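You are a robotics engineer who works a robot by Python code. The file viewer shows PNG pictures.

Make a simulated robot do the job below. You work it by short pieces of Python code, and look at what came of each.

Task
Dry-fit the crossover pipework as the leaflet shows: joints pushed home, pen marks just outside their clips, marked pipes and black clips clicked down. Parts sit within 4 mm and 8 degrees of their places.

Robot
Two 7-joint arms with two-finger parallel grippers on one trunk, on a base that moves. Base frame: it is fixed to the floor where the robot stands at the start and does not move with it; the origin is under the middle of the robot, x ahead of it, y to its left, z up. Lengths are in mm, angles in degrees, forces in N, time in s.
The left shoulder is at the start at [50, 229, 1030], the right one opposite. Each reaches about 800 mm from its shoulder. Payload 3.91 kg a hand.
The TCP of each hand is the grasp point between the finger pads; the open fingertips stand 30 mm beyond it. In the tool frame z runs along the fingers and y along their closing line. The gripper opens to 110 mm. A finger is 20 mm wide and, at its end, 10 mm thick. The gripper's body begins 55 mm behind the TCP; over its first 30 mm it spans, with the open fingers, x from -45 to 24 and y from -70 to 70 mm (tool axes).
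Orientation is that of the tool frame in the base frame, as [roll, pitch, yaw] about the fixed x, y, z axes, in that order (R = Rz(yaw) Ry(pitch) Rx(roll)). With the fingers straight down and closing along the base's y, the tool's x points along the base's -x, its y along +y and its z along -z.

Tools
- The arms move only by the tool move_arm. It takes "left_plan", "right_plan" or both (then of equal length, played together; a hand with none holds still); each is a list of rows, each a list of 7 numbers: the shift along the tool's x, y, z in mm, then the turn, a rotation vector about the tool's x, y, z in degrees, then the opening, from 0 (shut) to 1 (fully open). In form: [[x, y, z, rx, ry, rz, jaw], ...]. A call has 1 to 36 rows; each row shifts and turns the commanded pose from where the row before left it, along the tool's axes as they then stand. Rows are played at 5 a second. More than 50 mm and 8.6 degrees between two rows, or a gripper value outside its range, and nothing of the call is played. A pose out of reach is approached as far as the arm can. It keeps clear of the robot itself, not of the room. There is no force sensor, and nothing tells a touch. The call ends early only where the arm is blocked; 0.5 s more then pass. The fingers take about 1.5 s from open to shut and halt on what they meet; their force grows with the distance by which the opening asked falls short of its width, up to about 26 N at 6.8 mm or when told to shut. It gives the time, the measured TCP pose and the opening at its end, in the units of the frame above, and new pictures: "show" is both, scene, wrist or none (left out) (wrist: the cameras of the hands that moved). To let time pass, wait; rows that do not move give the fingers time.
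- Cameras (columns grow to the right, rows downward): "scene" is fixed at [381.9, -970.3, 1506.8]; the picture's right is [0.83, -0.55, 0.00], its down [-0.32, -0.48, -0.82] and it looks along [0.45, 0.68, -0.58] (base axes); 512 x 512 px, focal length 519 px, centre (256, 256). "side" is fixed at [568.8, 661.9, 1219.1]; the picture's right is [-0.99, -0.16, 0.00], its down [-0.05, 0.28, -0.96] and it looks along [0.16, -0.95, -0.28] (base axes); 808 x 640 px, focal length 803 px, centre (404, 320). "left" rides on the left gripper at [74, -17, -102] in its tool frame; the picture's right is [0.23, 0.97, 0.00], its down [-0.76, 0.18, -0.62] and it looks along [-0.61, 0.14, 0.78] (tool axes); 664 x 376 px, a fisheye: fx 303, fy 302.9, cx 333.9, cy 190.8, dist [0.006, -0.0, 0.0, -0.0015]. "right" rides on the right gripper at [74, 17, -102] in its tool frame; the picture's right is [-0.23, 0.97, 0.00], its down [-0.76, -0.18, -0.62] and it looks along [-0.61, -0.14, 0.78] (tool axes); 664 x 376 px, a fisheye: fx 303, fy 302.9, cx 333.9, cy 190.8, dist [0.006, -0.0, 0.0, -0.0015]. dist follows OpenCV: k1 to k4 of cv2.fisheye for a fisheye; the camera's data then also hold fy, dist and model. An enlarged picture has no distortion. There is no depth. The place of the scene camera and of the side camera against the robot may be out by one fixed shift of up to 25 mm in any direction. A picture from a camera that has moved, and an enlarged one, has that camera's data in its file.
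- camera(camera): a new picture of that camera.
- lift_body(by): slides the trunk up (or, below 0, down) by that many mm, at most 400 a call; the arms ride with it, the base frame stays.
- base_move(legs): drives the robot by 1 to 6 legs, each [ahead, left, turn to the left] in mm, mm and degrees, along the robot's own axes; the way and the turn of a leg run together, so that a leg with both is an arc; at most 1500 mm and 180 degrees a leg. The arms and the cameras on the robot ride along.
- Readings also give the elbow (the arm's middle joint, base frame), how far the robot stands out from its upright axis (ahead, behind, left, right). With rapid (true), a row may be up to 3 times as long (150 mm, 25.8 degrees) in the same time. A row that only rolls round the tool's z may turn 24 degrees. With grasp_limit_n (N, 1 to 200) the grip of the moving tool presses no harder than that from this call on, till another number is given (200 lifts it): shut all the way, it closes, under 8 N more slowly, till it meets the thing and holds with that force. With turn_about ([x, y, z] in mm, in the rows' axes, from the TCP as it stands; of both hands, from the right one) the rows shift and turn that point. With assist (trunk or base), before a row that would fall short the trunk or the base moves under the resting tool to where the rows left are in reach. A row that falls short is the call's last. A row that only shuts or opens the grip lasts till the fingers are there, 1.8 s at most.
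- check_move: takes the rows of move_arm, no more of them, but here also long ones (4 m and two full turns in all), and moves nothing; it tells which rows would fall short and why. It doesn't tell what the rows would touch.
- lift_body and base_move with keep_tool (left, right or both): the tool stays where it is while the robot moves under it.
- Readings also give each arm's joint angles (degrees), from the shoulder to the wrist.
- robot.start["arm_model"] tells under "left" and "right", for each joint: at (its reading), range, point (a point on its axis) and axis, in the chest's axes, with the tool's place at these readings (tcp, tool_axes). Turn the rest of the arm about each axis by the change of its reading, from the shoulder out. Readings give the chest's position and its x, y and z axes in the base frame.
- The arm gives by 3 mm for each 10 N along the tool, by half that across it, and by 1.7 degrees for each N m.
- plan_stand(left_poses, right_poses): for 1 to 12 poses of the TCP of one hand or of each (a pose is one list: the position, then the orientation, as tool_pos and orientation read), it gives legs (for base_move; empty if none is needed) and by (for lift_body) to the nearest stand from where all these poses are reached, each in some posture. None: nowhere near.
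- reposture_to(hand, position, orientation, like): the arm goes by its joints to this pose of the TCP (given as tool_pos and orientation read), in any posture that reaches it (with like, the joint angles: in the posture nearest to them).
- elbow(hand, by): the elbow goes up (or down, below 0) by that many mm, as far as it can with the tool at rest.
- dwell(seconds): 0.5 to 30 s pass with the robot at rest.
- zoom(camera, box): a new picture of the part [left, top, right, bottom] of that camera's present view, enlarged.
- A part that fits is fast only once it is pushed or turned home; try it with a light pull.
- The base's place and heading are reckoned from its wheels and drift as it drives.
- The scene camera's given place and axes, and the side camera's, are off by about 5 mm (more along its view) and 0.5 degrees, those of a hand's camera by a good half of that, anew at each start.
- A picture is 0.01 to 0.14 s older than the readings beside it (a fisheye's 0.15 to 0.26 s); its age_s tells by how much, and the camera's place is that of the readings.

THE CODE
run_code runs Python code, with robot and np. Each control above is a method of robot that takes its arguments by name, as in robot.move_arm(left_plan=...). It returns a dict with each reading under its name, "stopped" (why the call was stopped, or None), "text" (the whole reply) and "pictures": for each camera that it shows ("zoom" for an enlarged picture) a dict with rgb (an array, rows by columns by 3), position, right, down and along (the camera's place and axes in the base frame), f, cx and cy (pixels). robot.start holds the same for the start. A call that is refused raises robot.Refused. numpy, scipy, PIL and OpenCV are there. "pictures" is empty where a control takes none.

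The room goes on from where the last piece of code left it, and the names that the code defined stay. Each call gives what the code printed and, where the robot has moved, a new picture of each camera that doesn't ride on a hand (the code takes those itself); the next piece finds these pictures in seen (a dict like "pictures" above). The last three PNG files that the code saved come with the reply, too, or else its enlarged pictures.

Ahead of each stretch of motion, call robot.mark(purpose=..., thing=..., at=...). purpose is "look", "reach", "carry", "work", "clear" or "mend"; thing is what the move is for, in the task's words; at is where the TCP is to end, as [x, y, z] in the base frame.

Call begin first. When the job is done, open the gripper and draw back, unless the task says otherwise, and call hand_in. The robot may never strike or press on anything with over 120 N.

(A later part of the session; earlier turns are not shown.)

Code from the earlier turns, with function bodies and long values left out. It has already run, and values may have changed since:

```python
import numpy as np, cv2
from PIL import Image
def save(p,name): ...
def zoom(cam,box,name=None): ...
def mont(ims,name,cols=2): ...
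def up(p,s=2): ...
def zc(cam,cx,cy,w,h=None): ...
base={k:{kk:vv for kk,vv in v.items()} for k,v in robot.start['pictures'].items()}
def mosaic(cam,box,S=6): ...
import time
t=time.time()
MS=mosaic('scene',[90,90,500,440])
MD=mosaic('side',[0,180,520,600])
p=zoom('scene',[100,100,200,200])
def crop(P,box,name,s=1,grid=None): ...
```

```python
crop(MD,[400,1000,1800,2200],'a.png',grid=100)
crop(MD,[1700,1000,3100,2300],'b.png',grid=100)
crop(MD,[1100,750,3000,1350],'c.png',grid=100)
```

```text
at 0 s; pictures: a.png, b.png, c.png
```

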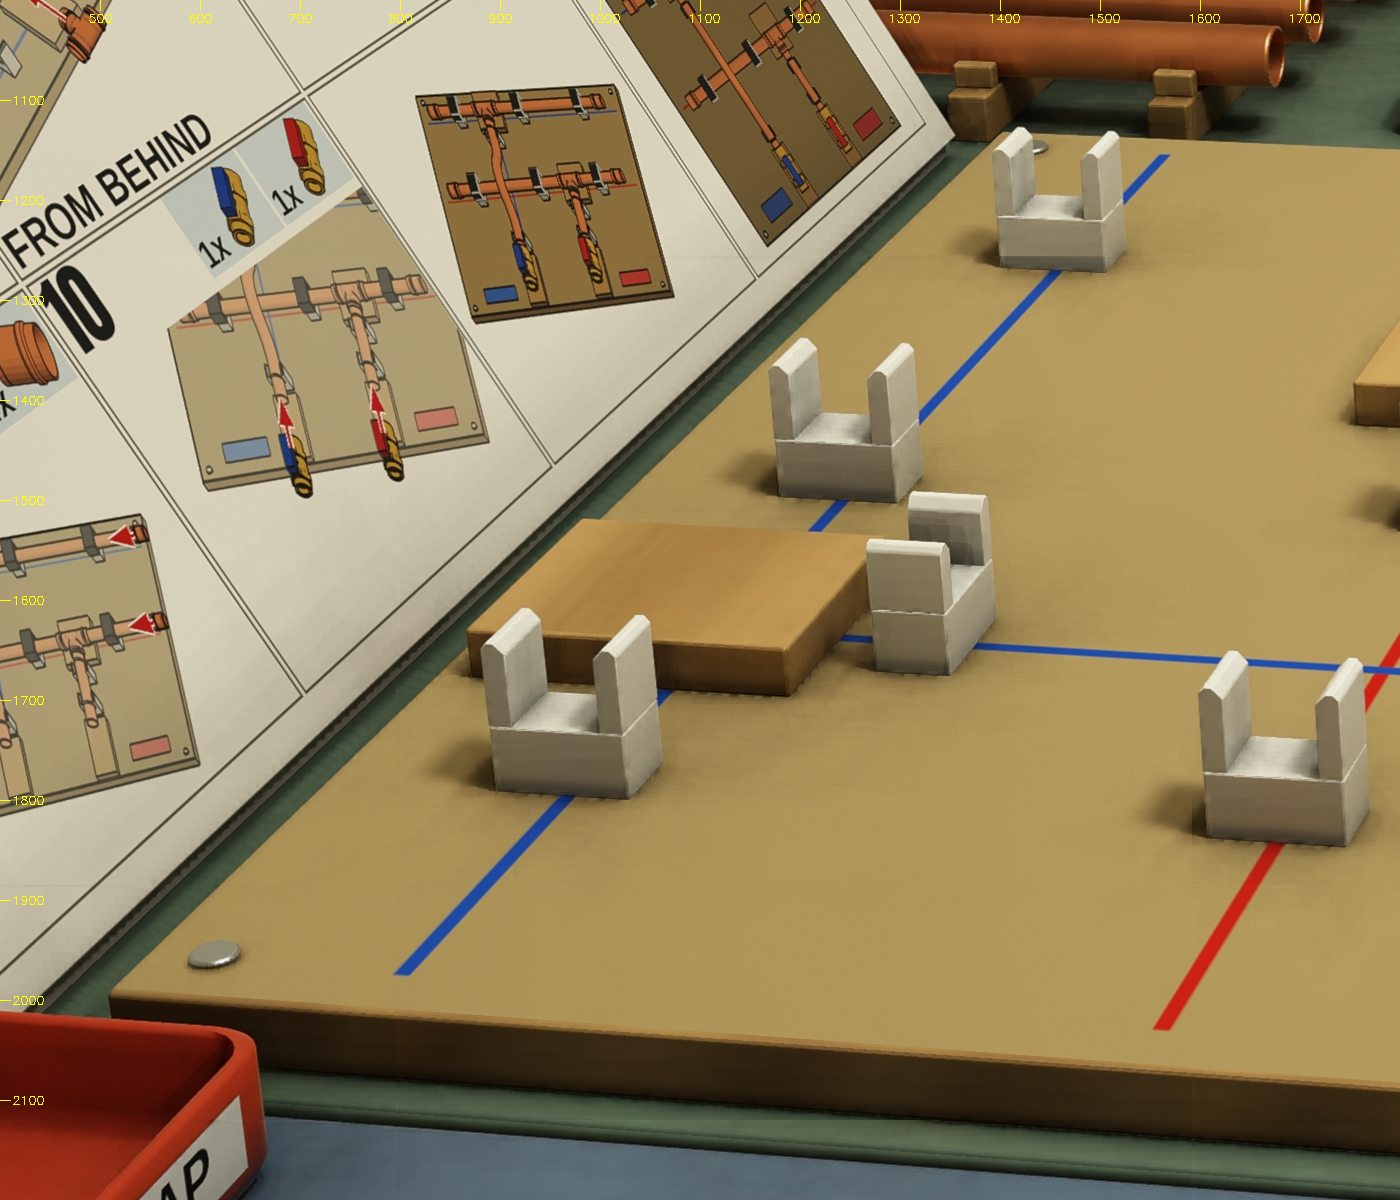

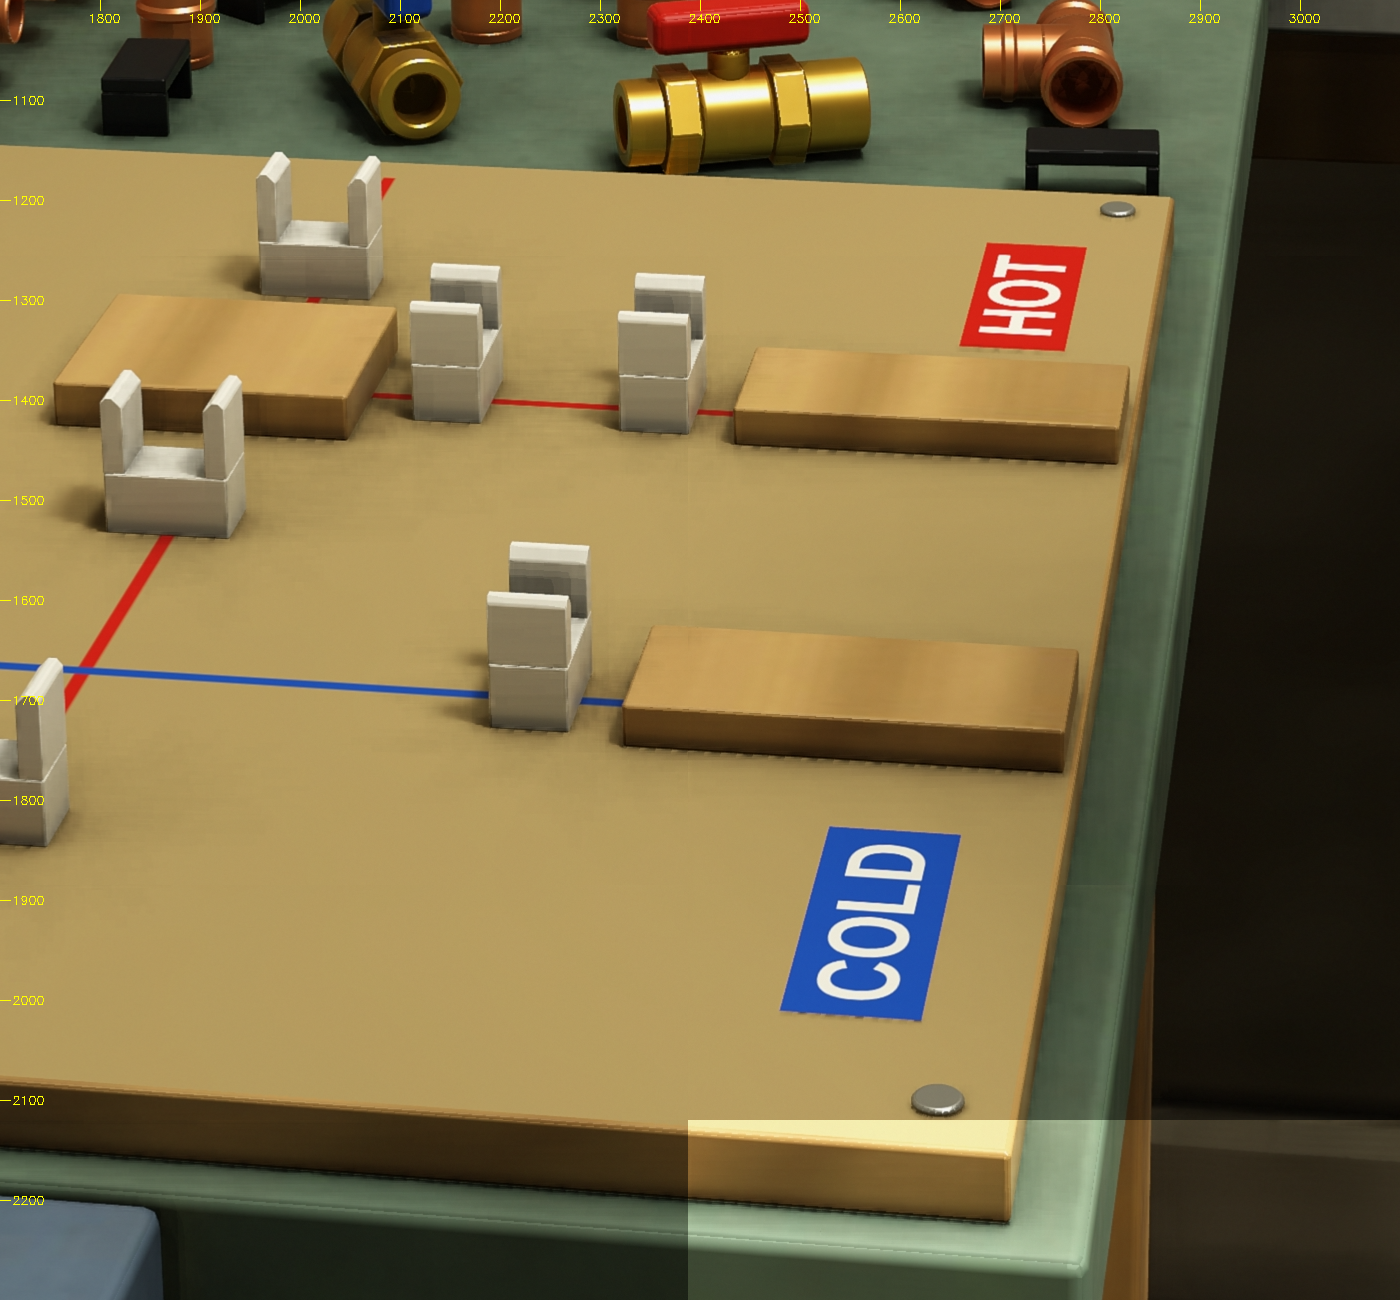

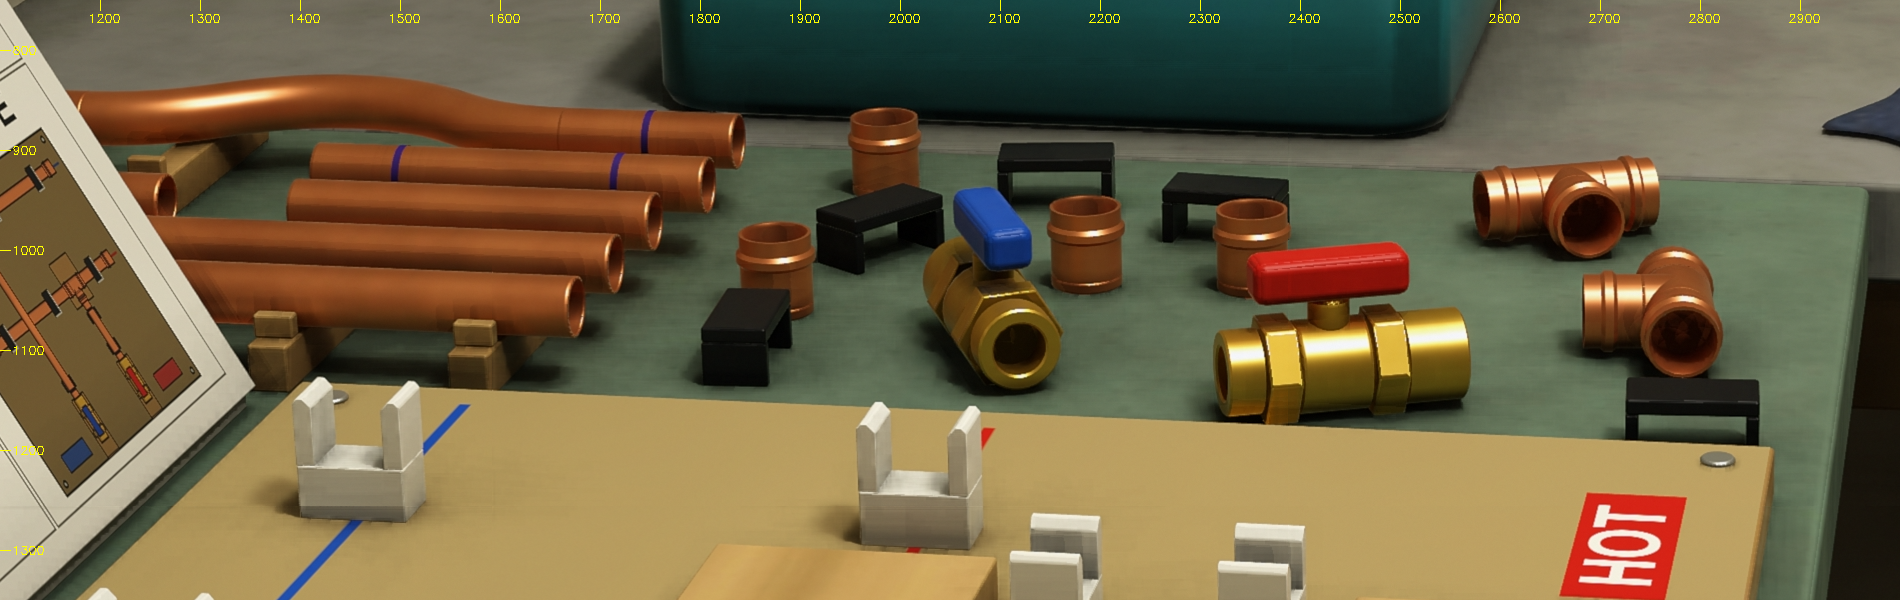

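```python
from scipy.spatial.transform import Rotation as Rot
from scipy.optimize import least_squares
np.set_printoptions(precision=2,suppress=True,linewidth=160)
def camR(P): 
    R=np.array([P['right'],P['down'],P['along']],float).T
    u,s,v=np.linalg.svd(R); return u@v
def proj(P,X):
    X=np.asarray(X,float); Xc=(X-P['position'])@camR(P)
    if P.get('model')=='fisheye':
        r=np.hypot(Xc[...,0],Xc[...,1]); th=np.arctan2(r,Xc[...,2]); k=P['dist']
        td=th*(1+k[0]*th**2+k[1]*th**4+k[2]*th**6+k[3]*th**8); s=td/np.maximum(r,1e-9)
        return np.stack([P['f']*Xc[...,0]*s+P['cx'],P.get('fy',P['f'])*Xc[...,1]*s+P['cy']],-1)
    return np.stack([P['f']*Xc[...,0]/Xc[...,2]+P['cx'],P['f']*Xc[...,1]/Xc[...,2]+P['cy']],-1)
def ray(P,uv):
    uv=np.asarray(uv,float); x=(uv[...,0]-P['cx'])/P['f']; y=(uv[...,1]-P['cy'])/P.get('fy',P['f'])
    if P.get('model')=='fisheye':
        td=np.hypot(x,y); th=td.copy(); k=P['dist']
        for _ in range(10): th=td/(1+k[0]*th**2+k[1]*th**4+k[2]*th**6+k[3]*th**8)
        s=np.sin(th)/np.maximum(td,1e-9); d=np.stack([x*s,y*s,np.cos(th)],-1)
    else: d=np.stack([x,y,np.ones_like(x)],-1)
    d=d@camR(P).T; return d/np.linalg.norm(d,axis=-1,keepdims=True)
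def onz(P,uv,z):
    d=ray(P,uv); t=(z-P['position'][2])/d[...,2]; return P['position']+d*t[...,None]
def tri(*obs):
    A=np.zeros((3,3)); b=np.zeros(3)
    for P,uv in obs:
        d=ray(P,uv); M=np.eye(3)-np.outer(d,d); A+=M; b+=M@P['position']
    X=np.linalg.solve(A,b)
    e=[np.linalg.norm(np.cross(X-P['position'],ray(P,uv))) for P,uv in obs]
    return X,max(e)
def adj(P,dp,dr):
    Q=dict(P); R=Rot.from_rotvec(np.radians(dr)).as_matrix()@camR(P)
    Q['position']=P['position']+dp; Q['right'],Q['down'],Q['along']=R.T; return Q
pts={'blueL':((767,731),(802,1974)),'blueR':((1340,1190),(1563.5,1155)),'redL':((505,818),(1561,2029.5)),'redR':((1047,1326),(2088,1178)),
'cross':((659,962),(1785,1671)),'c1':((153,973),(2622,2021)),'c2':((207.5,955),(2480,2010)),'c3':((272,1030),(2529,1826)),'c4':((218,1049),(2660.5,1835)),
'h1':((485,1371),(2765,1351)),'h2':((545,1346),(2659.5,1345)),'h3':((636,1452),(2687,1242)),'h4':((575,1479),(2786.5,1247)),
's1':((116,947),(2637,2098)),'s2':((830.5,708),(614,1952)),'s3':((596.5,1530),(2817,1209))}
for k,(a,b) in pts.items():
    print(k,*tri((MS,a),(MD,b)))
ims=[]
for k,(a,b) in pts.items():
    for P,uv in((MS,a),(MD,b)):
        x,y=int(uv[0]),int(uv[1]); im=crop(P,[x-20,y-20,x+20,y+20],None,s=5)
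        cv2.drawMarker(im,(int((uv[0]-x+20)*5),int((uv[1]-y+20)*5)),(0,255,0),cv2.MARKER_CROSS,14,1); ims.append(im)
mont(ims,'a.png',8)
```

```text
blueL [931.15  35.58 836.31] 0.02411836868791892
blueR [ 937.98 -342.66  837.35] 0.5750830312170743
redL [807.37  33.25 836.87] 0.06192437185020044
redR [ 814.32 -345.87  838.02] 0.7438527604658358
cross [809.74 -92.24 836.92] 0.4211371601252733
c1 [647.14   5.4  837.79] 0.33663563244572886
c2 [669.01   5.63 837.68] 0.14482682516385845
c3 [670.06 -53.99 838.09] 0.2305383438396507
c4 [648.56 -54.51 838.2 ] 0.6696722059768241
h1 [ 652.3  -265.95  838.86] 1.332849108959683
h2 [ 673.94 -265.65  838.76] 1.0086306810948462
h3 [ 674.99 -325.23  839.04] 1.104099380117698
h4 [ 653.48 -325.62  839.19] 1.4573622260776105
s1 [641.73  28.66 838.57] 0.07531729893824701
s2 [962.74  35.8  837.38] 0.009457214860304415
s3 [ 648.77 -348.93  839.66] 1.3962758733711418
at 0 s; pictures: a.png
```

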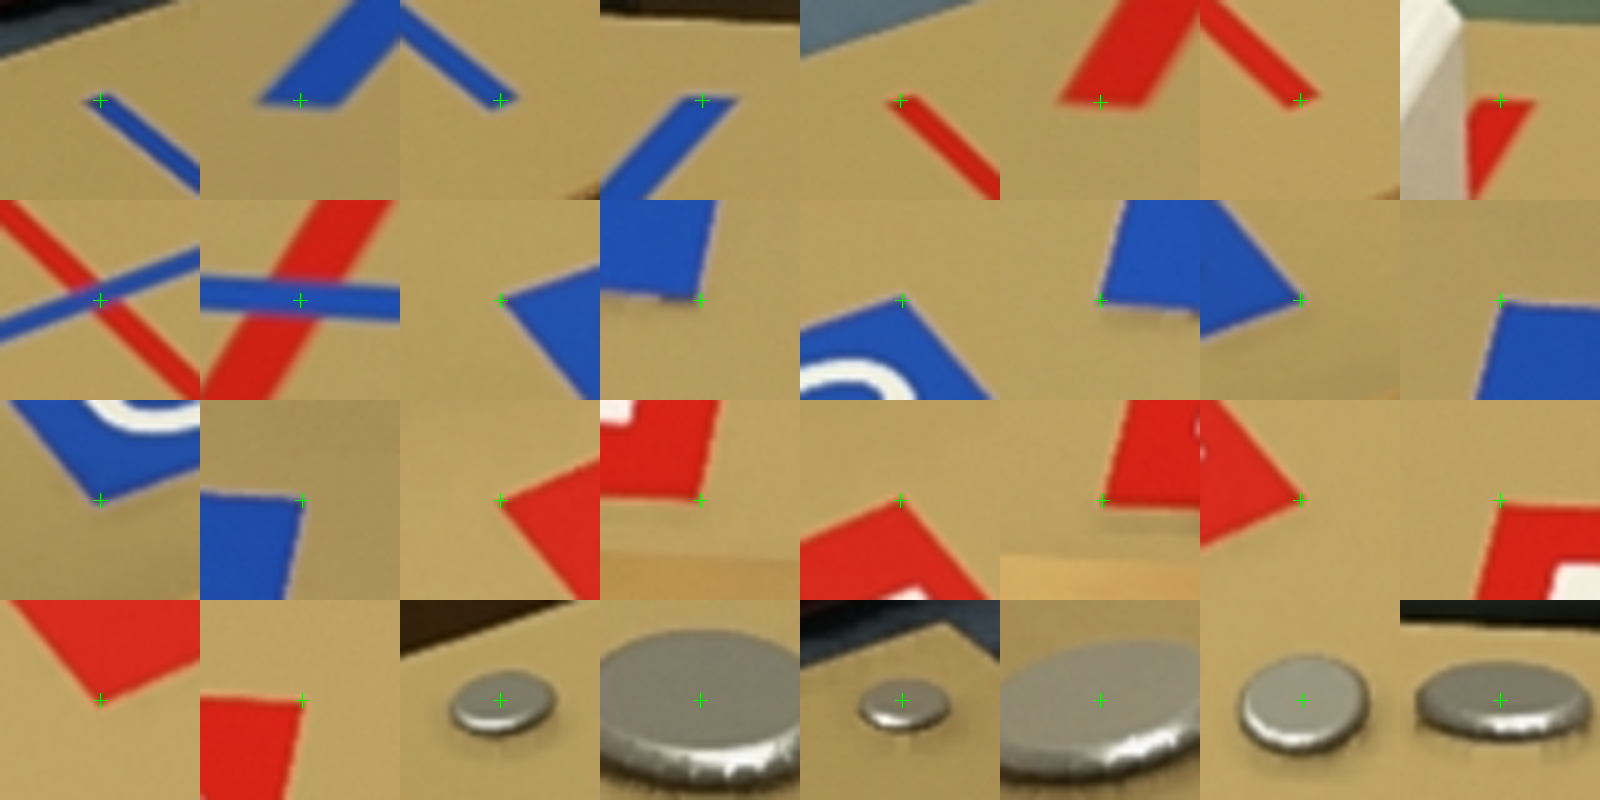

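```python
pts['c1']=((153,973),(2621.5,2021.5)); pts['c2']=((207.5,954.3),(2479.7,2010.5)); pts['c4']=((218,1049.7),(2661.3,1835));pts['h4']=((575,1479.8),(2787,1247));pts['h2']=((545,1346),(2659,1346))
pts['redL']=((505.5,818),(1561.5,2030.3)); pts['blueL']=((767,731),(802,1974.8)); pts['cross']=((659,961.7),(1785.3,1671))
names=[k for k in pts if k[0]!='s']
X0=np.array([tri((MS,pts[k][0]),(MD,pts[k][1]))[0] for k in names])
def res(x):
    A=adj(MS,x[0:3],x[3:6]); B=adj(MD,x[6:9],x[9:12]); z=x[12]
    X=np.c_[x[13:].reshape(-1,2),np.full(len(names),z)]
    r=[((proj(A,X)-[pts[k][0] for k in names])/0.5).ravel(),((proj(B,X)-[pts[k][1] for k in names])/0.5).ravel(),x[0:3]/5,x[3:6]/0.4,x[6:9]/5,x[9:12]/0.4]
    D=dict(zip(names,X))
    r.append([(D['blueL']-D['blueR'])@(D['redL']-D['redR'])*0])
    return np.concatenate(r)
s=least_squares(res,np.r_[np.zeros(12),838,X0[:,:2].ravel()])
x=s.x; print(x[:13], np.abs(s.fun[:52]).max()*.5)
D=dict(zip(names,np.c_[x[13:].reshape(-1,2),np.full(len(names),x[12])]))
v=D['blueL']-D['blueR']+D['redL']-D['redR']; v/=np.linalg.norm(v); yaw=np.degrees(np.arctan2(-v[0],v[1])); print('yaw',yaw)
Rb=Rot.from_euler('z',yaw,degrees=True).as_matrix(); ob=D['cross']
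for k in names: print(k,(D[k]-ob)@Rb)
print(ob)
A=adj(MS,x[0:3],x[3:6]); B=adj(MD,x[6:9],x[9:12])
```

```text
[ -1.01   0.23   0.64  -0.17  -0.45  -0.18   1.01  -0.23  -0.64   0.25  -0.56   0.37 834.85] 1.3438762317504143
yaw 1.2447462171782884
blueL [124.81 124.41   0.  ]
blueR [ 124.74 -253.34    0.  ]
redL [  0.18 124.85   0.  ]
redR [   0.24 -253.42    0.  ]
cross [0. 0. 0.]
c1 [-161.25  100.89    0.  ]
c2 [-139.21  100.61    0.  ]
c3 [-139.24   40.75    0.  ]
c4 [-161.2    40.73    0.  ]
h1 [-161.21 -169.77    0.  ]
h2 [-139.31 -169.77    0.  ]
h3 [-139.39 -229.49    0.  ]
h4 [-161.19 -229.58    0.  ]
[819.31 -90.18 834.85]
at 0 s; pictures: none, as the robot has not moved
```

```python
def toframe(P,R,o):
    Q=dict(P); Q['position']=(P['position']-o)@R
    Q['right'],Q['down'],Q['along']=(R.T@camR(P)).T; return Q
SB=toframe(A,Rb,ob); DB=toframe(B,Rb,ob)
POSE={'scene':{k:SB[k] for k in('position','right','down','along')},'side':{k:DB[k] for k in('position','right','down','along')}}
print(POSE)
def ortho(P,ur,vr,z,s=4,grid=None):
    # picture: up=+u, left=+v
    us=ur[1]-(np.arange(int((ur[1]-ur[0])*s))+.5)/s; vs=vr[1]-(np.arange(int((vr[1]-vr[0])*s))+.5)/s
    U,V=np.meshgrid(us,vs,indexing='ij'); uv=proj(P,np.stack([U,V,np.full_like(U,z)],-1)).astype(np.float32)-.5
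    im=cv2.remap(P['rgb'],uv[...,0],uv[...,1],cv2.INTER_CUBIC)
    if grid:
        for u in np.arange(np.ceil(ur[0]/grid)*grid,ur[1],grid):
            y=int((ur[1]-u)*s); cv2.line(im,(0,y),(12,y),(0,255,255),1); cv2.putText(im,'%d'%u,(14,y+4),0,.4,(0,255,255),1)
        for v in np.arange(np.ceil(vr[0]/grid)*grid,vr[1],grid):
            x_=int((vr[1]-v)*s); cv2.line(im,(x_,0),(x_,12),(0,255,255),1); cv2.putText(im,'%d'%v,(x_-12,24),0,.4,(0,255,255),1)
    return im
save(ortho(SB,(-200,200),(-280,150),0,3,50),'a.png')
# hand-picked clip corners (bottom corners on board, top points)
def Z0(P,uv,z=0): return onz(P,np.array(uv,float),z)
print('side base corners')
for nm,uvs in {'cL':[(895,1790),(1028,1798),(1062,1760)],'cM':[(1179,1496),(1297,1502),(1323,1478)],'cR':[(1400,1267),(1505,1271),(1526,1251)],
 'hL':[(1607,1837),(1746,1846),(1769,1806)],'hM':[(1807,1532),(1927,1538),(1945,1512)],'hR':[(1961,1295),(2068,1299),(2083,1279)],
 'cb2':[(1275,1671),(1349,1675),(1396,1617)],'cb1':[(2190,1727),(2267,1731),(2292,1668)],'hb2':[(2114,1419),(2179,1423),(2203,1380)],'hb1':[(2321,1430),(2388,1433),(2407,1392)]}.items():
    print(nm,Z0(DB,uvs)[:,:2].ravel())
```

```text
{'scene': {'position': array([-457.43, -870.16,  672.59]), 'right': array([ 0.82, -0.57,  0.01]), 'down': array([-0.32, -0.48, -0.82]), 'along': array([ 0.47,  0.67, -0.58])}, 'side': {'position': array([-233.1 ,  757.09,  383.61]), 'right': array([-0.99, -0.15, -0.01]), 'down': array([-0.03,  0.28, -0.96]), 'along': array([ 0.15, -0.95, -0.28])}}
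side base corners
cL [138.2   63.68 114.38  63.49 114.43  49.54]
cM [137.96 -58.52 114.03 -58.71 113.18 -70.26]
cR [ 137.76 -180.58  114.09 -181.11  113.44 -193.23]
hL [ 12.41  64.07 -11.47  64.08 -11.37  50.02]
hM [ 12.02 -57.73 -11.37 -57.97 -11.88 -69.98]
hR [  11.92 -179.62  -11.39 -180.2   -12.08 -191.93]
cb2 [ 90.74  11.96  76.95  11.8   76.95 -12.1 ]
cb1 [-76.12  12.43 -89.67  12.2  -89.71 -12.45]
hb2 [ -34.71 -118.11  -48.07 -117.75  -48.6  -140.09]
hb1 [ -76.91 -117.84  -90.41 -118.03  -91.   -139.08]
at 0 s; pictures: a.png
```

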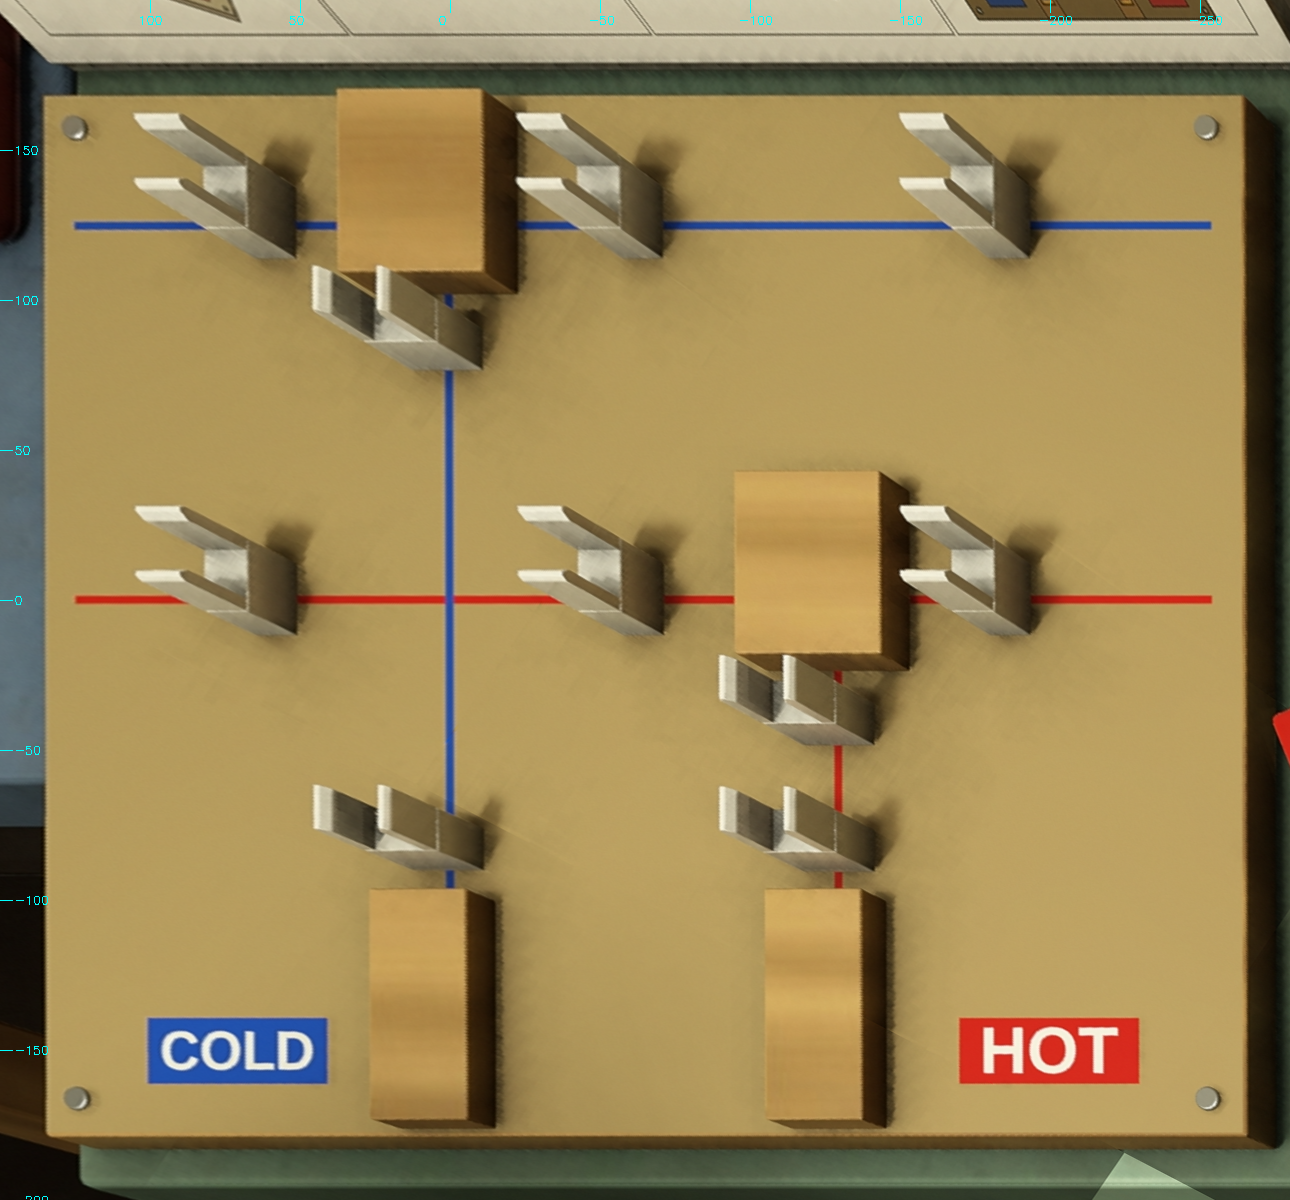

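```python
crop(MD,[1570,1620,1800,1870],'a.png',s=4,grid=20)
crop(MD,[2150,1520,2380,1770],'b.png',s=4,grid=20)
crop(MS,[580,1080,1000,1260],'c.png',s=4,grid=20)
```

```text
at 0 s; pictures: a.png, b.png, c.png
```

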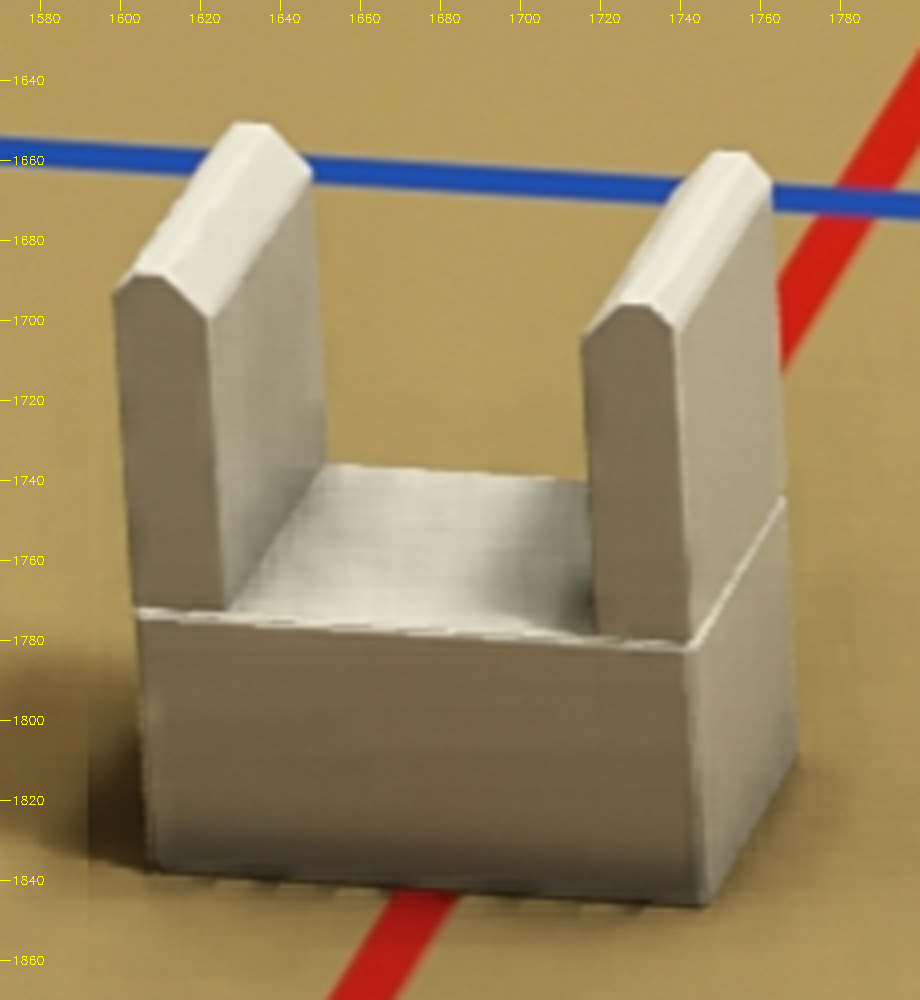

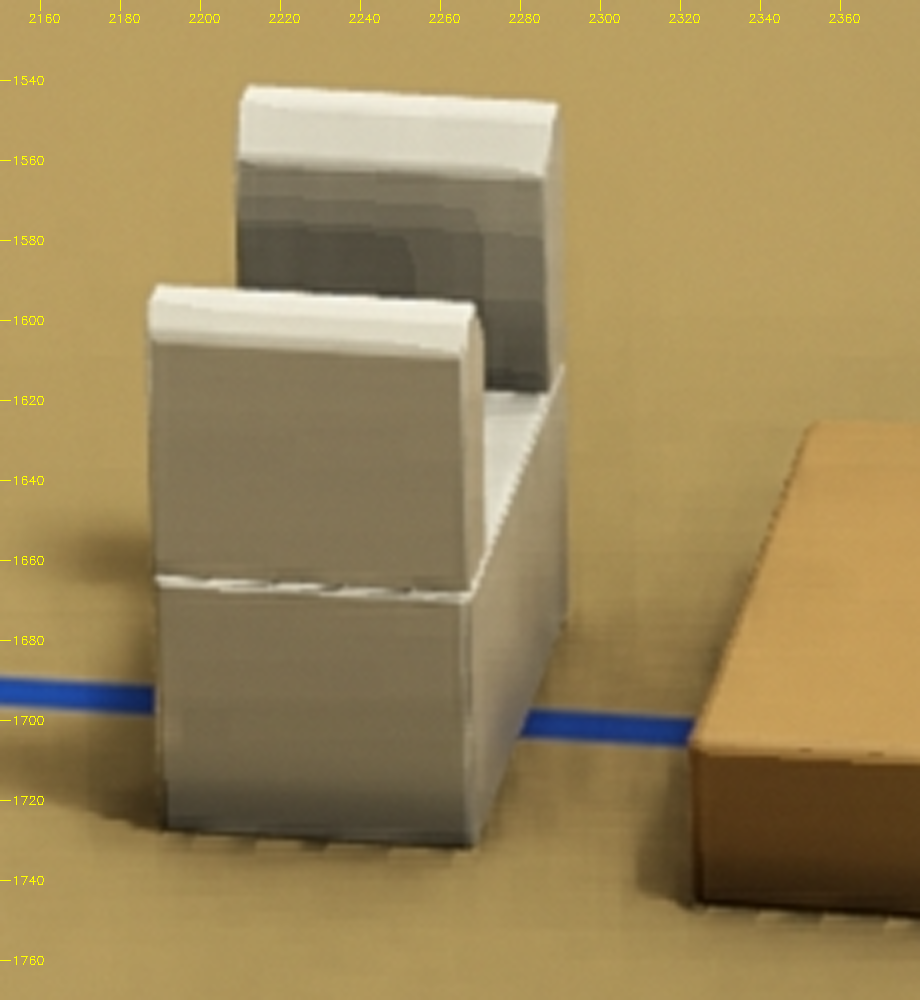

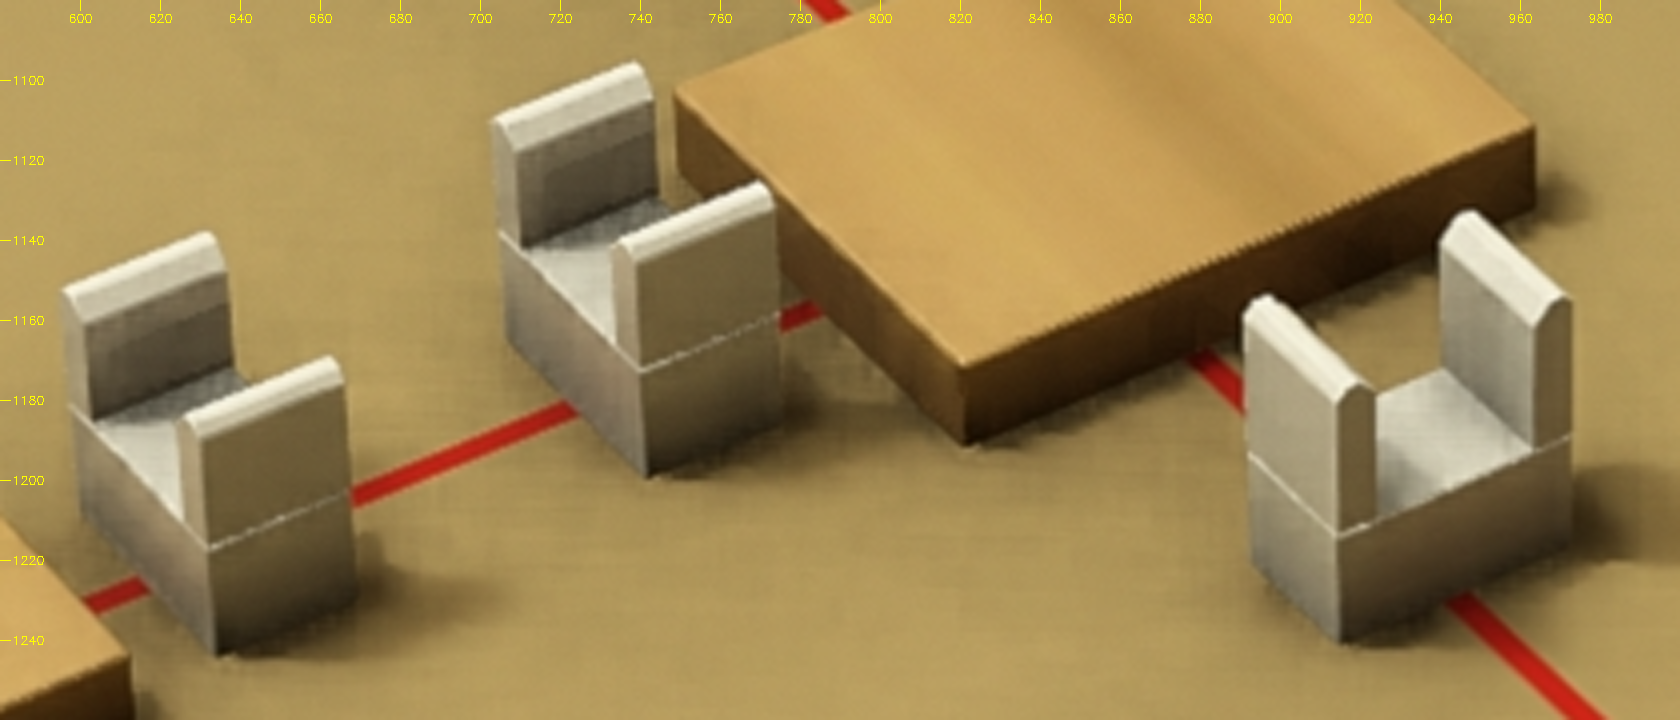

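```python
from scipy.ndimage import map_coordinates, gaussian_filter
def draw(P,segs,box=None,s=3,name=None,col=(0,255,0),pad=25):
    uvs=[proj(P,np.array(sg,float)) for sg in segs]
    if box is None:
        al=np.concatenate(uvs); box=[al[:,0].min()-pad,al[:,1].min()-pad,al[:,0].max()+pad,al[:,1].max()+pad]
    H,W=P['rgb'].shape[:2]
    box=[max(0,int(box[0])),max(0,int(box[1])),min(W,int(box[2])),min(H,int(box[3]))]
    im=crop(P,box,None,s=s)
    for uv in uvs:
        q=((uv-box[:2])*s-.5)*16
        cv2.polylines(im,[q.round().astype(np.int32)],False,col,1,cv2.LINE_AA,4)
    if name: save(im,name)
    return im
def edgefit(P,pts3,tan3,rng=4,sig=0.8):
    # returns measured 2D edge points, normals, strength
    uv=proj(P,pts3); t=proj(P,pts3+0.05*tan3)-uv; t/=np.linalg.norm(t,axis=1,keepdims=True)+1e-12; n=np.c_[-t[:,1],t[:,0]]
    ss=np.arange(-rng-1,rng+1.01,.25); prof=0
    if '_f' not in P: P['_f']=[P['rgb'][...,c].astype(np.float32) for c in range(3)]
    G=0
    for c in range(3):
        pr=0
        for a in(-1,0,1):
            q=uv[:,None]+ss[None,:,None]*n[:,None]+a*t[:,None]-.5
            pr=pr+map_coordinates(P['_f'][c],[q[...,1],q[...,0]],order=1,mode='nearest')/3
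        g=gaussian_filter(pr,(0,sig*4),order=(0,1))*4; G=G+g**2
    G=np.sqrt(G)[:,4:-4]; ss=ss[4:-4]
    i=(G*np.exp(-(ss/(rng*1.5))**2)).argmax(1)
    return uv+ss[i][:,None]*n,n,G[np.arange(len(i)),i]
clips={'cL':(125,57,'v'),'cM':(125,-65,'v'),'cR':(125,-187,'v'),'hL':(0,57,'v'),'hM':(0,-65,'v'),'hR':(0,-187,'v'),'cb2':(84,0,'u'),'cb1':(-83,0,'u'),'hb2':(-41.5,-129.5,'u'),'hb1':(-83.5,-129.5,'u')}
def clipedges(c,ax,W,L,hb,ht,cam):
    hu,hv=(W/2,L/2) if ax=='v' else (L/2,W/2)
    sv=1 if cam=='side' else -1
    p=lambda a,b,z:(c[0]+a*hu,c[1]+b*hv,z)
    E=[(p(1,sv,0),p(-1,sv,0)),(p(-1,sv,0),p(-1,-sv,0)),(p(1,sv,1),p(1,sv,ht-2)),(p(-1,-sv,1),p(-1,-sv,hb))]
    if ax=='v':
        E+=[(p(1,sv,hb),p(-1,sv,hb)),(p(-1,-sv,hb),p(-1,-sv,ht-2))]
        E+=[((c[0]+a*(hu-1.2),c[1]-sv*hv,ht),(c[0]+a*(hu-2.2),c[1]-sv*hv,ht)) for a in(1,-1)]
    else:
        E+=[(p(1,sv,hb),p(-1,sv,hb)),((c[0]+hu,c[1]-sv*(hv-1.2),ht),(c[0]-hu,c[1]-sv*(hv-1.2),ht))]
    return np.array(E,float)
ims=[]
for k,c in clips.items():
    ims.append(draw(DB,clipedges(c,c[2],23.8,14,12.3,27.5,'side'),s=2,pad=12))
mont(ims,'a.png',5)
ims=[]
for k,c in clips.items():
    ims.append(draw(SB,clipedges(c,c[2],23.8,14,12.3,27.5,'scene'),s=3,pad=12))
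mont(ims,'b.png',5)
```

```text
at 0 s; pictures: b.png
```

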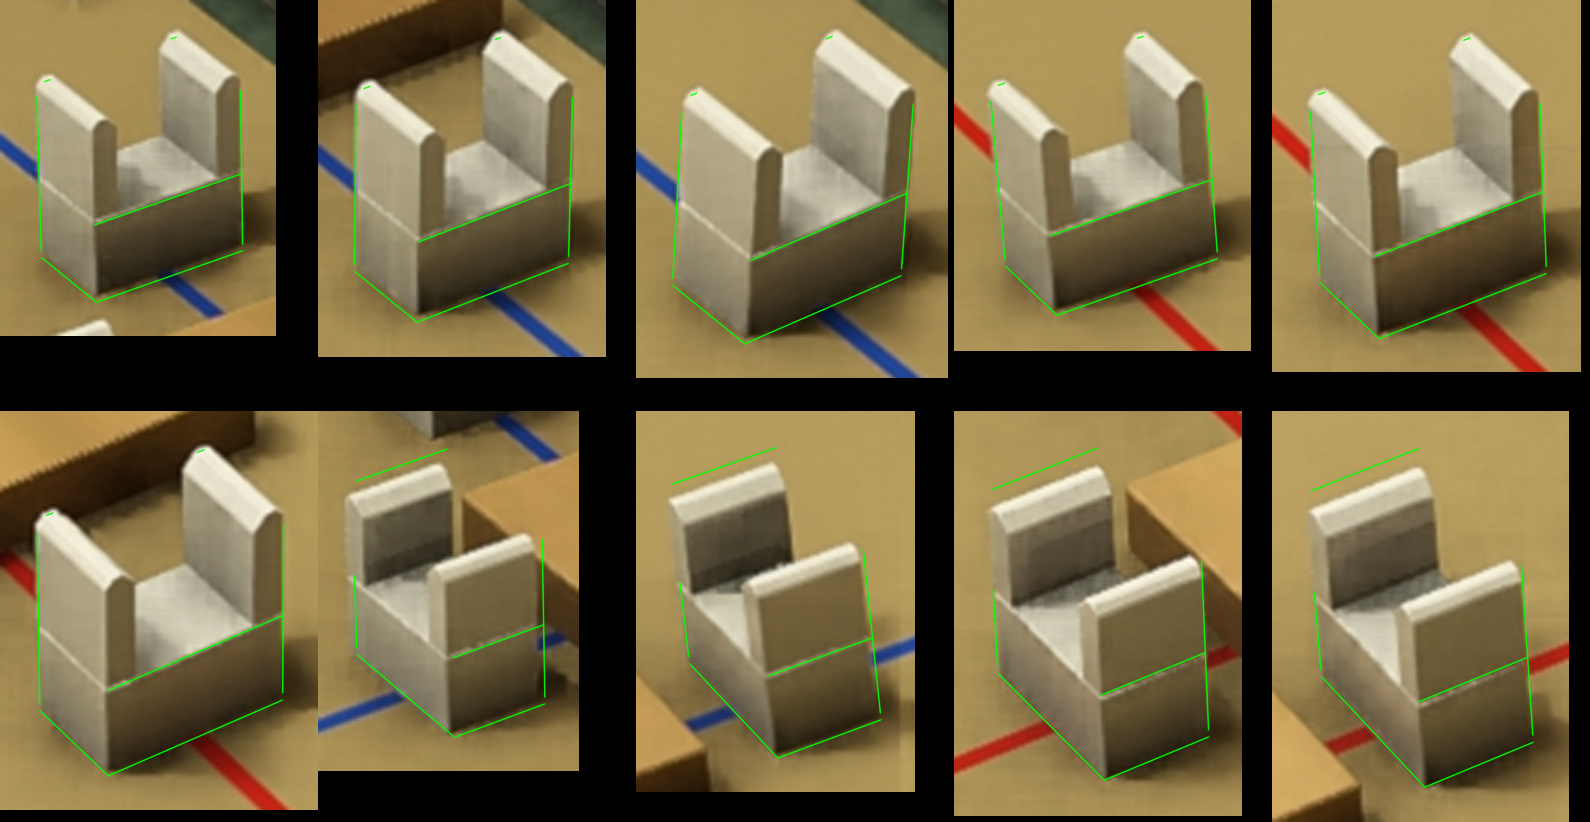

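View /workdir/runs/start0/a.png

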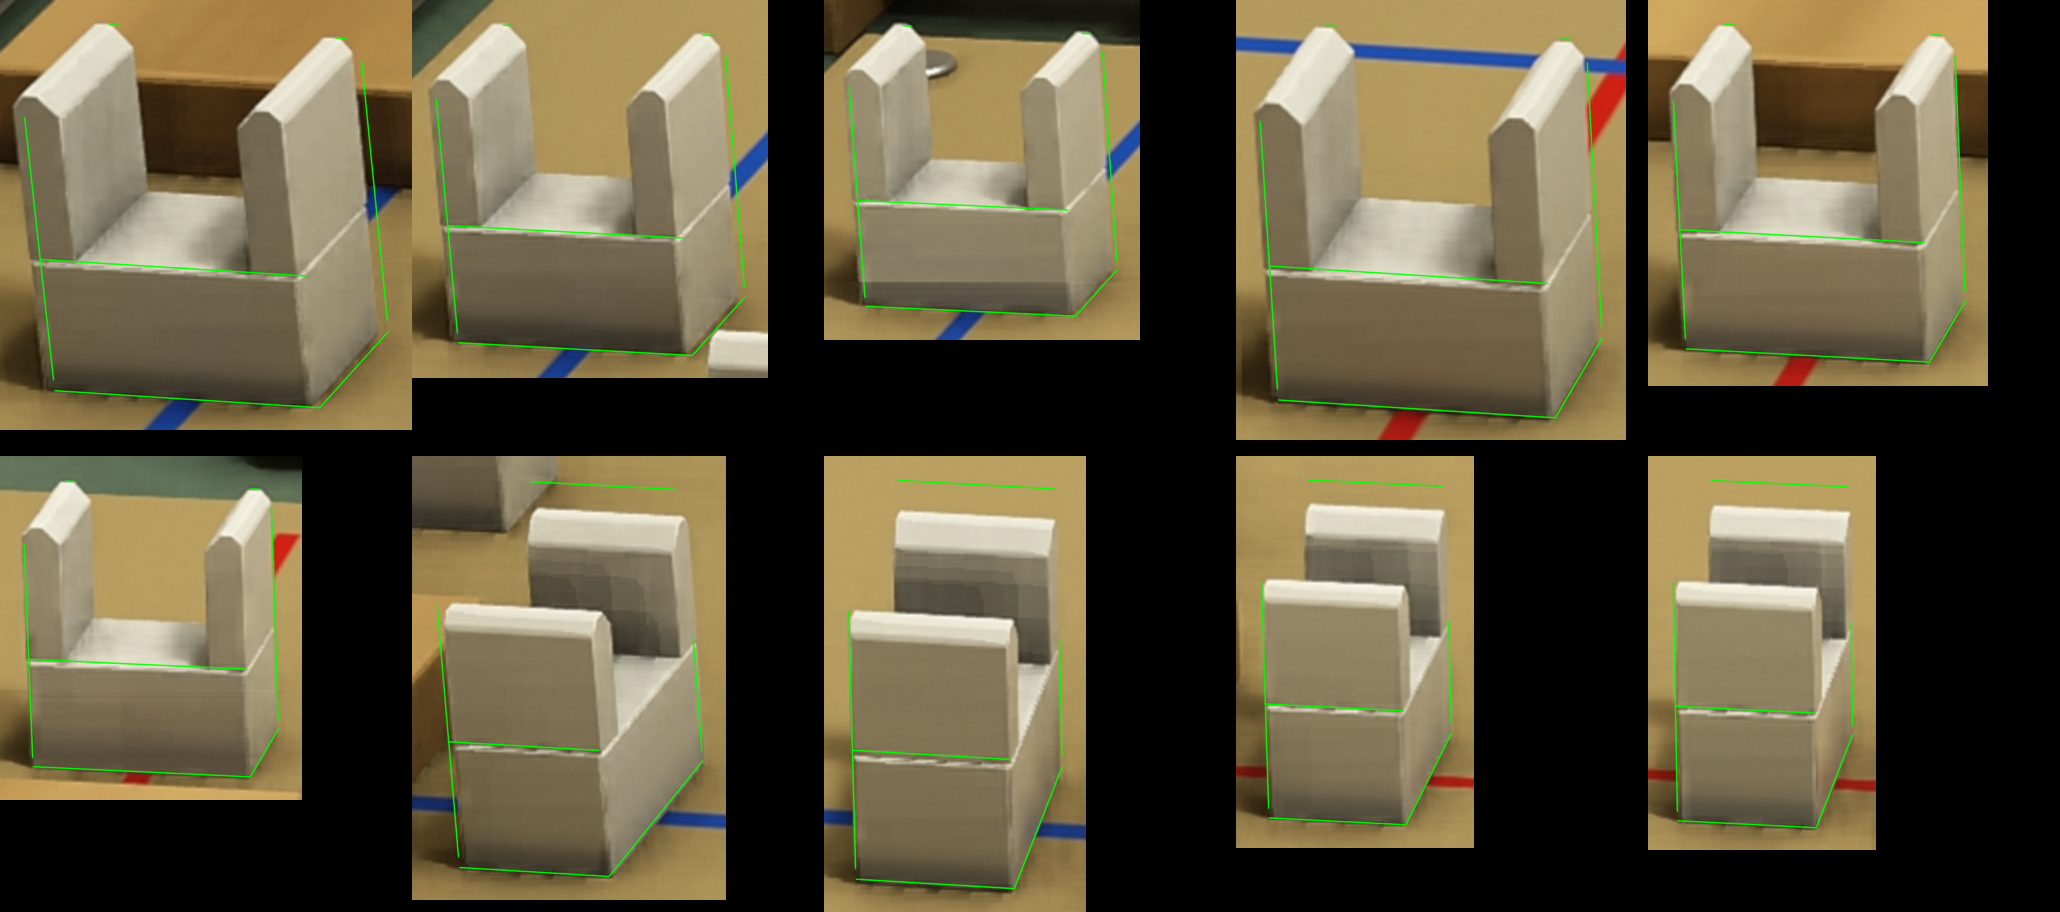

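```python
cn=list(clips)
def clipE(k,x,cam):
    i=cn.index(k); c=x['c'][i]; ax=clips[k][2]
    E=clipedges(c,ax,x['W'][ax=='u'],x['L'],x['hb'][int(ax=='u')],x['ht'][int(ax=='u')],cam) if False else clipedges(c,ax,x['W'][int(ax=='u')],x['L'],x['hb'][int(ax=='u')],x['ht'][int(ax=='u')],cam)
    return E
def unpack(p):
    return dict(c=p[:20].reshape(10,2),W=p[20:22],L=p[22],hb=p[23:25],ht=p[25:27],zl=p[27],cs=p[28:34],cd=p[34:40],X=p[40:].reshape(-1,2))
Xb=np.array([((D[k]-ob)@Rb)[:2] for k in names])
p=np.r_[np.array([clips[k][:2] for k in cn],float).ravel(),23.8,23.8,14,12.2,12,27.5,24.8,0,np.zeros(12),Xb.ravel()]
p[0]+=.7;p[2]+=.7;p[4]+=.4
pts['blueR']=((1340.3,1190.3),(1565,1155))
ts=np.linspace(.15,.85,6)
def samp(E): return (E[:,0][:,None]*(1-ts)[None,:,None]+E[:,1][:,None]*ts[None,:,None]).reshape(-1,3), np.repeat(E[:,1]-E[:,0],len(ts),0)
for it in range(4):
    x=unpack(p); meas={}
    for cam,P0,cc in(('scene',SB,'cs'),('side',DB,'cd')):
        if '_f' not in P0: P0['_f']=[P0['rgb'][...,c].astype(np.float32) for c in range(3)]
        P=adj(P0,x[cc][:3],x[cc][3:])
        for k in cn:
            X,T=samp(clipE(k,x,cam)); meas[cam,k]=edgefit(P,X,T/np.linalg.norm(T,axis=1,keepdims=True),rng=3 if it<2 else 2)
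    def res(p):
        x=unpack(p); r=[]
        X3=np.c_[x['X'],np.full(len(names),x['zl'])]
        for j,(cam,P0,cc) in enumerate((('scene',SB,'cs'),('side',DB,'cd'))):
            P=adj(P0,x[cc][:3],x[cc][3:])
            for k in cn:
                X,T=samp(clipE(k,x,cam)); m,n,g=meas[cam,k]
                r.append(((proj(P,X)-m)*n).sum(1)*(g>4)*.6)
            r.append((proj(P,X3)-[pts[k][j] for k in names]).ravel()*2)
            r.append(x[cc][:3]/6); r.append(x[cc][3:]/.4)
        DD=dict(zip(names,x['X']))
        r.append(DD['cross']*50); r.append([(DD['redL'][0]-DD['redR'][0]+DD['blueL'][0]-DD['blueR'][0])*50,x['zl']*2])
        return np.concatenate(r)
    s=least_squares(res,p,loss='soft_l1',f_scale=.5); p=s.x
x=unpack(p)
for k,v in x.items(): print(k,v if k not in('c','X') else dict(zip(cn if k=='c' else names,np.round(v,2).tolist())))
print(np.median(np.abs(s.fun)))
```

```text
c {'cL': [125.51, 57.9], 'cM': [125.47, -64.42], 'cR': [125.42, -186.85], 'hL': [0.2, 58.02], 'hM': [0.13, -64.37], 'hR': [0.1, -186.75], 'cb2': [83.46, 0.71], 'cb1': [-83.05, 0.89], 'hb2': [-41.49, -129.59], 'hb1': [-83.6, -129.56]}
W [23.88 24.09]
L 13.843176931482
hb [11.82 12.27]
ht [27.7  24.96]
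zl 0.11249467502343038
cs [ 1.69 -1.1  -0.3   0.07  0.1   0.04]
cd [ 0.89  0.54 -0.56 -0.06  0.08 -0.02]
X {'blueL': [124.54, 125.03], 'blueR': [124.41, -253.71], 'redL': [0.09, 125.37], 'redR': [0.22, -253.52], 'cross': [-0.0, 0.0], 'c1': [-161.19, 101.16], 'c2': [-139.14, 100.86], 'c3': [-139.1, 40.78], 'c4': [-161.17, 40.84], 'h1': [-161.24, -170.14], 'h2': [-139.29, -169.99], 'h3': [-139.37, -229.67], 'h4': [-161.23, -230.01]}
0.1480596269044927
at 0 s; pictures: none, as the robot has not moved
```

```python
SB=adj(SB,x['cs'][:3],x['cs'][3:]); DB=adj(DB,x['cd'][:3],x['cd'][3:])
POSE={'scene':{k:SB[k] for k in('position','right','down','along')},'side':{k:DB[k] for k in('position','right','down','along')}}
CL={k:np.array(x['c'][i]) for i,k in enumerate(cn)}
MARK={k:np.r_[x['X'][i],0.1] for i,k in enumerate(names)}
def T2(a,b): 
    X,e=tri((SB,a),(DB,b)); return np.round(X,1),round(e,2)
print('hot block top', T2((749,1103),(2047,1398)), T2((820.5,1171.5),(2096,1308)), T2((963.5,1112),(1818,1294)),T2((889,1046),(1755,1383)))
print('cold block top', T2((849,832),(1185,1649)), T2((1038,840),(981,1519)),T2((970,788),(867.5,1632)))
print('cold valve block', T2((204,1084),(2764,1733)),T2((395,1012),(2323,1707)),T2((435,1051),(2353,1626)),T2((240,1122),(2778.5,1650)))
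print('hot valve block', T2((364,1278),(2819,1429)),T2((567,1196),(2434,1411)),T2((612,1244),(2457,1347)),T2((407,1330),(2829,1366)))
print('board corner',T2((76,948),(2711,2156)),T2((583,1572),(2873,1198)), 'bottom',T2((80,966),(2708,2222)))
save(ortho(SB,(-200,320),(-560,-250),-12,3,20),'a.png')
crop(MS,[550,1380,1750,2080],'b.png',grid=100,s=1.5)
```

```text
hot block top (array([ -23.8, -106.3,    9.1]), np.float64(0.13)) (array([ -23.6, -153.5,    9.3]), np.float64(0.06)) (array([  35.7, -153.5,    9.4]), np.float64(0.14)) (array([  35.7, -105.8,    9.3]), np.float64(0.01))
cold block top (array([101.9,  24.3,   9.4]), np.float64(0.07)) (array([161.2, -22.9,   9.4]), np.float64(0.27)) (array([160.9,  25. ,   9.3]), np.float64(0.07))
cold valve block (array([-176.2,   15.5,    6.9]), np.float64(0.12)) (array([-100.7,   16.8,    7.4]), np.float64(0.35)) (array([-100.4,  -14.4,    8. ]), np.float64(0.12)) (array([-175.8,  -14.3,    8.3]), np.float64(0.4))
hot valve block (array([-176.1, -114.4,    7.4]), np.float64(0.21)) (array([-100.4, -113.9,    7.2]), np.float64(0.04)) (array([-100.5, -145.5,    7.8]), np.float64(0.11)) (array([-175.9, -145.9,    7.6]), np.float64(0.15))
board corner (array([-178.3,  135.3,   -1.1]), np.float64(0.15)) (array([-177.8, -264.8,   -0.5]), np.float64(0.26)) bottom (array([-177.8,  137.2,  -10.9]), np.float64(0.1))
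at 0 s; pictures: a.png, b.png
```

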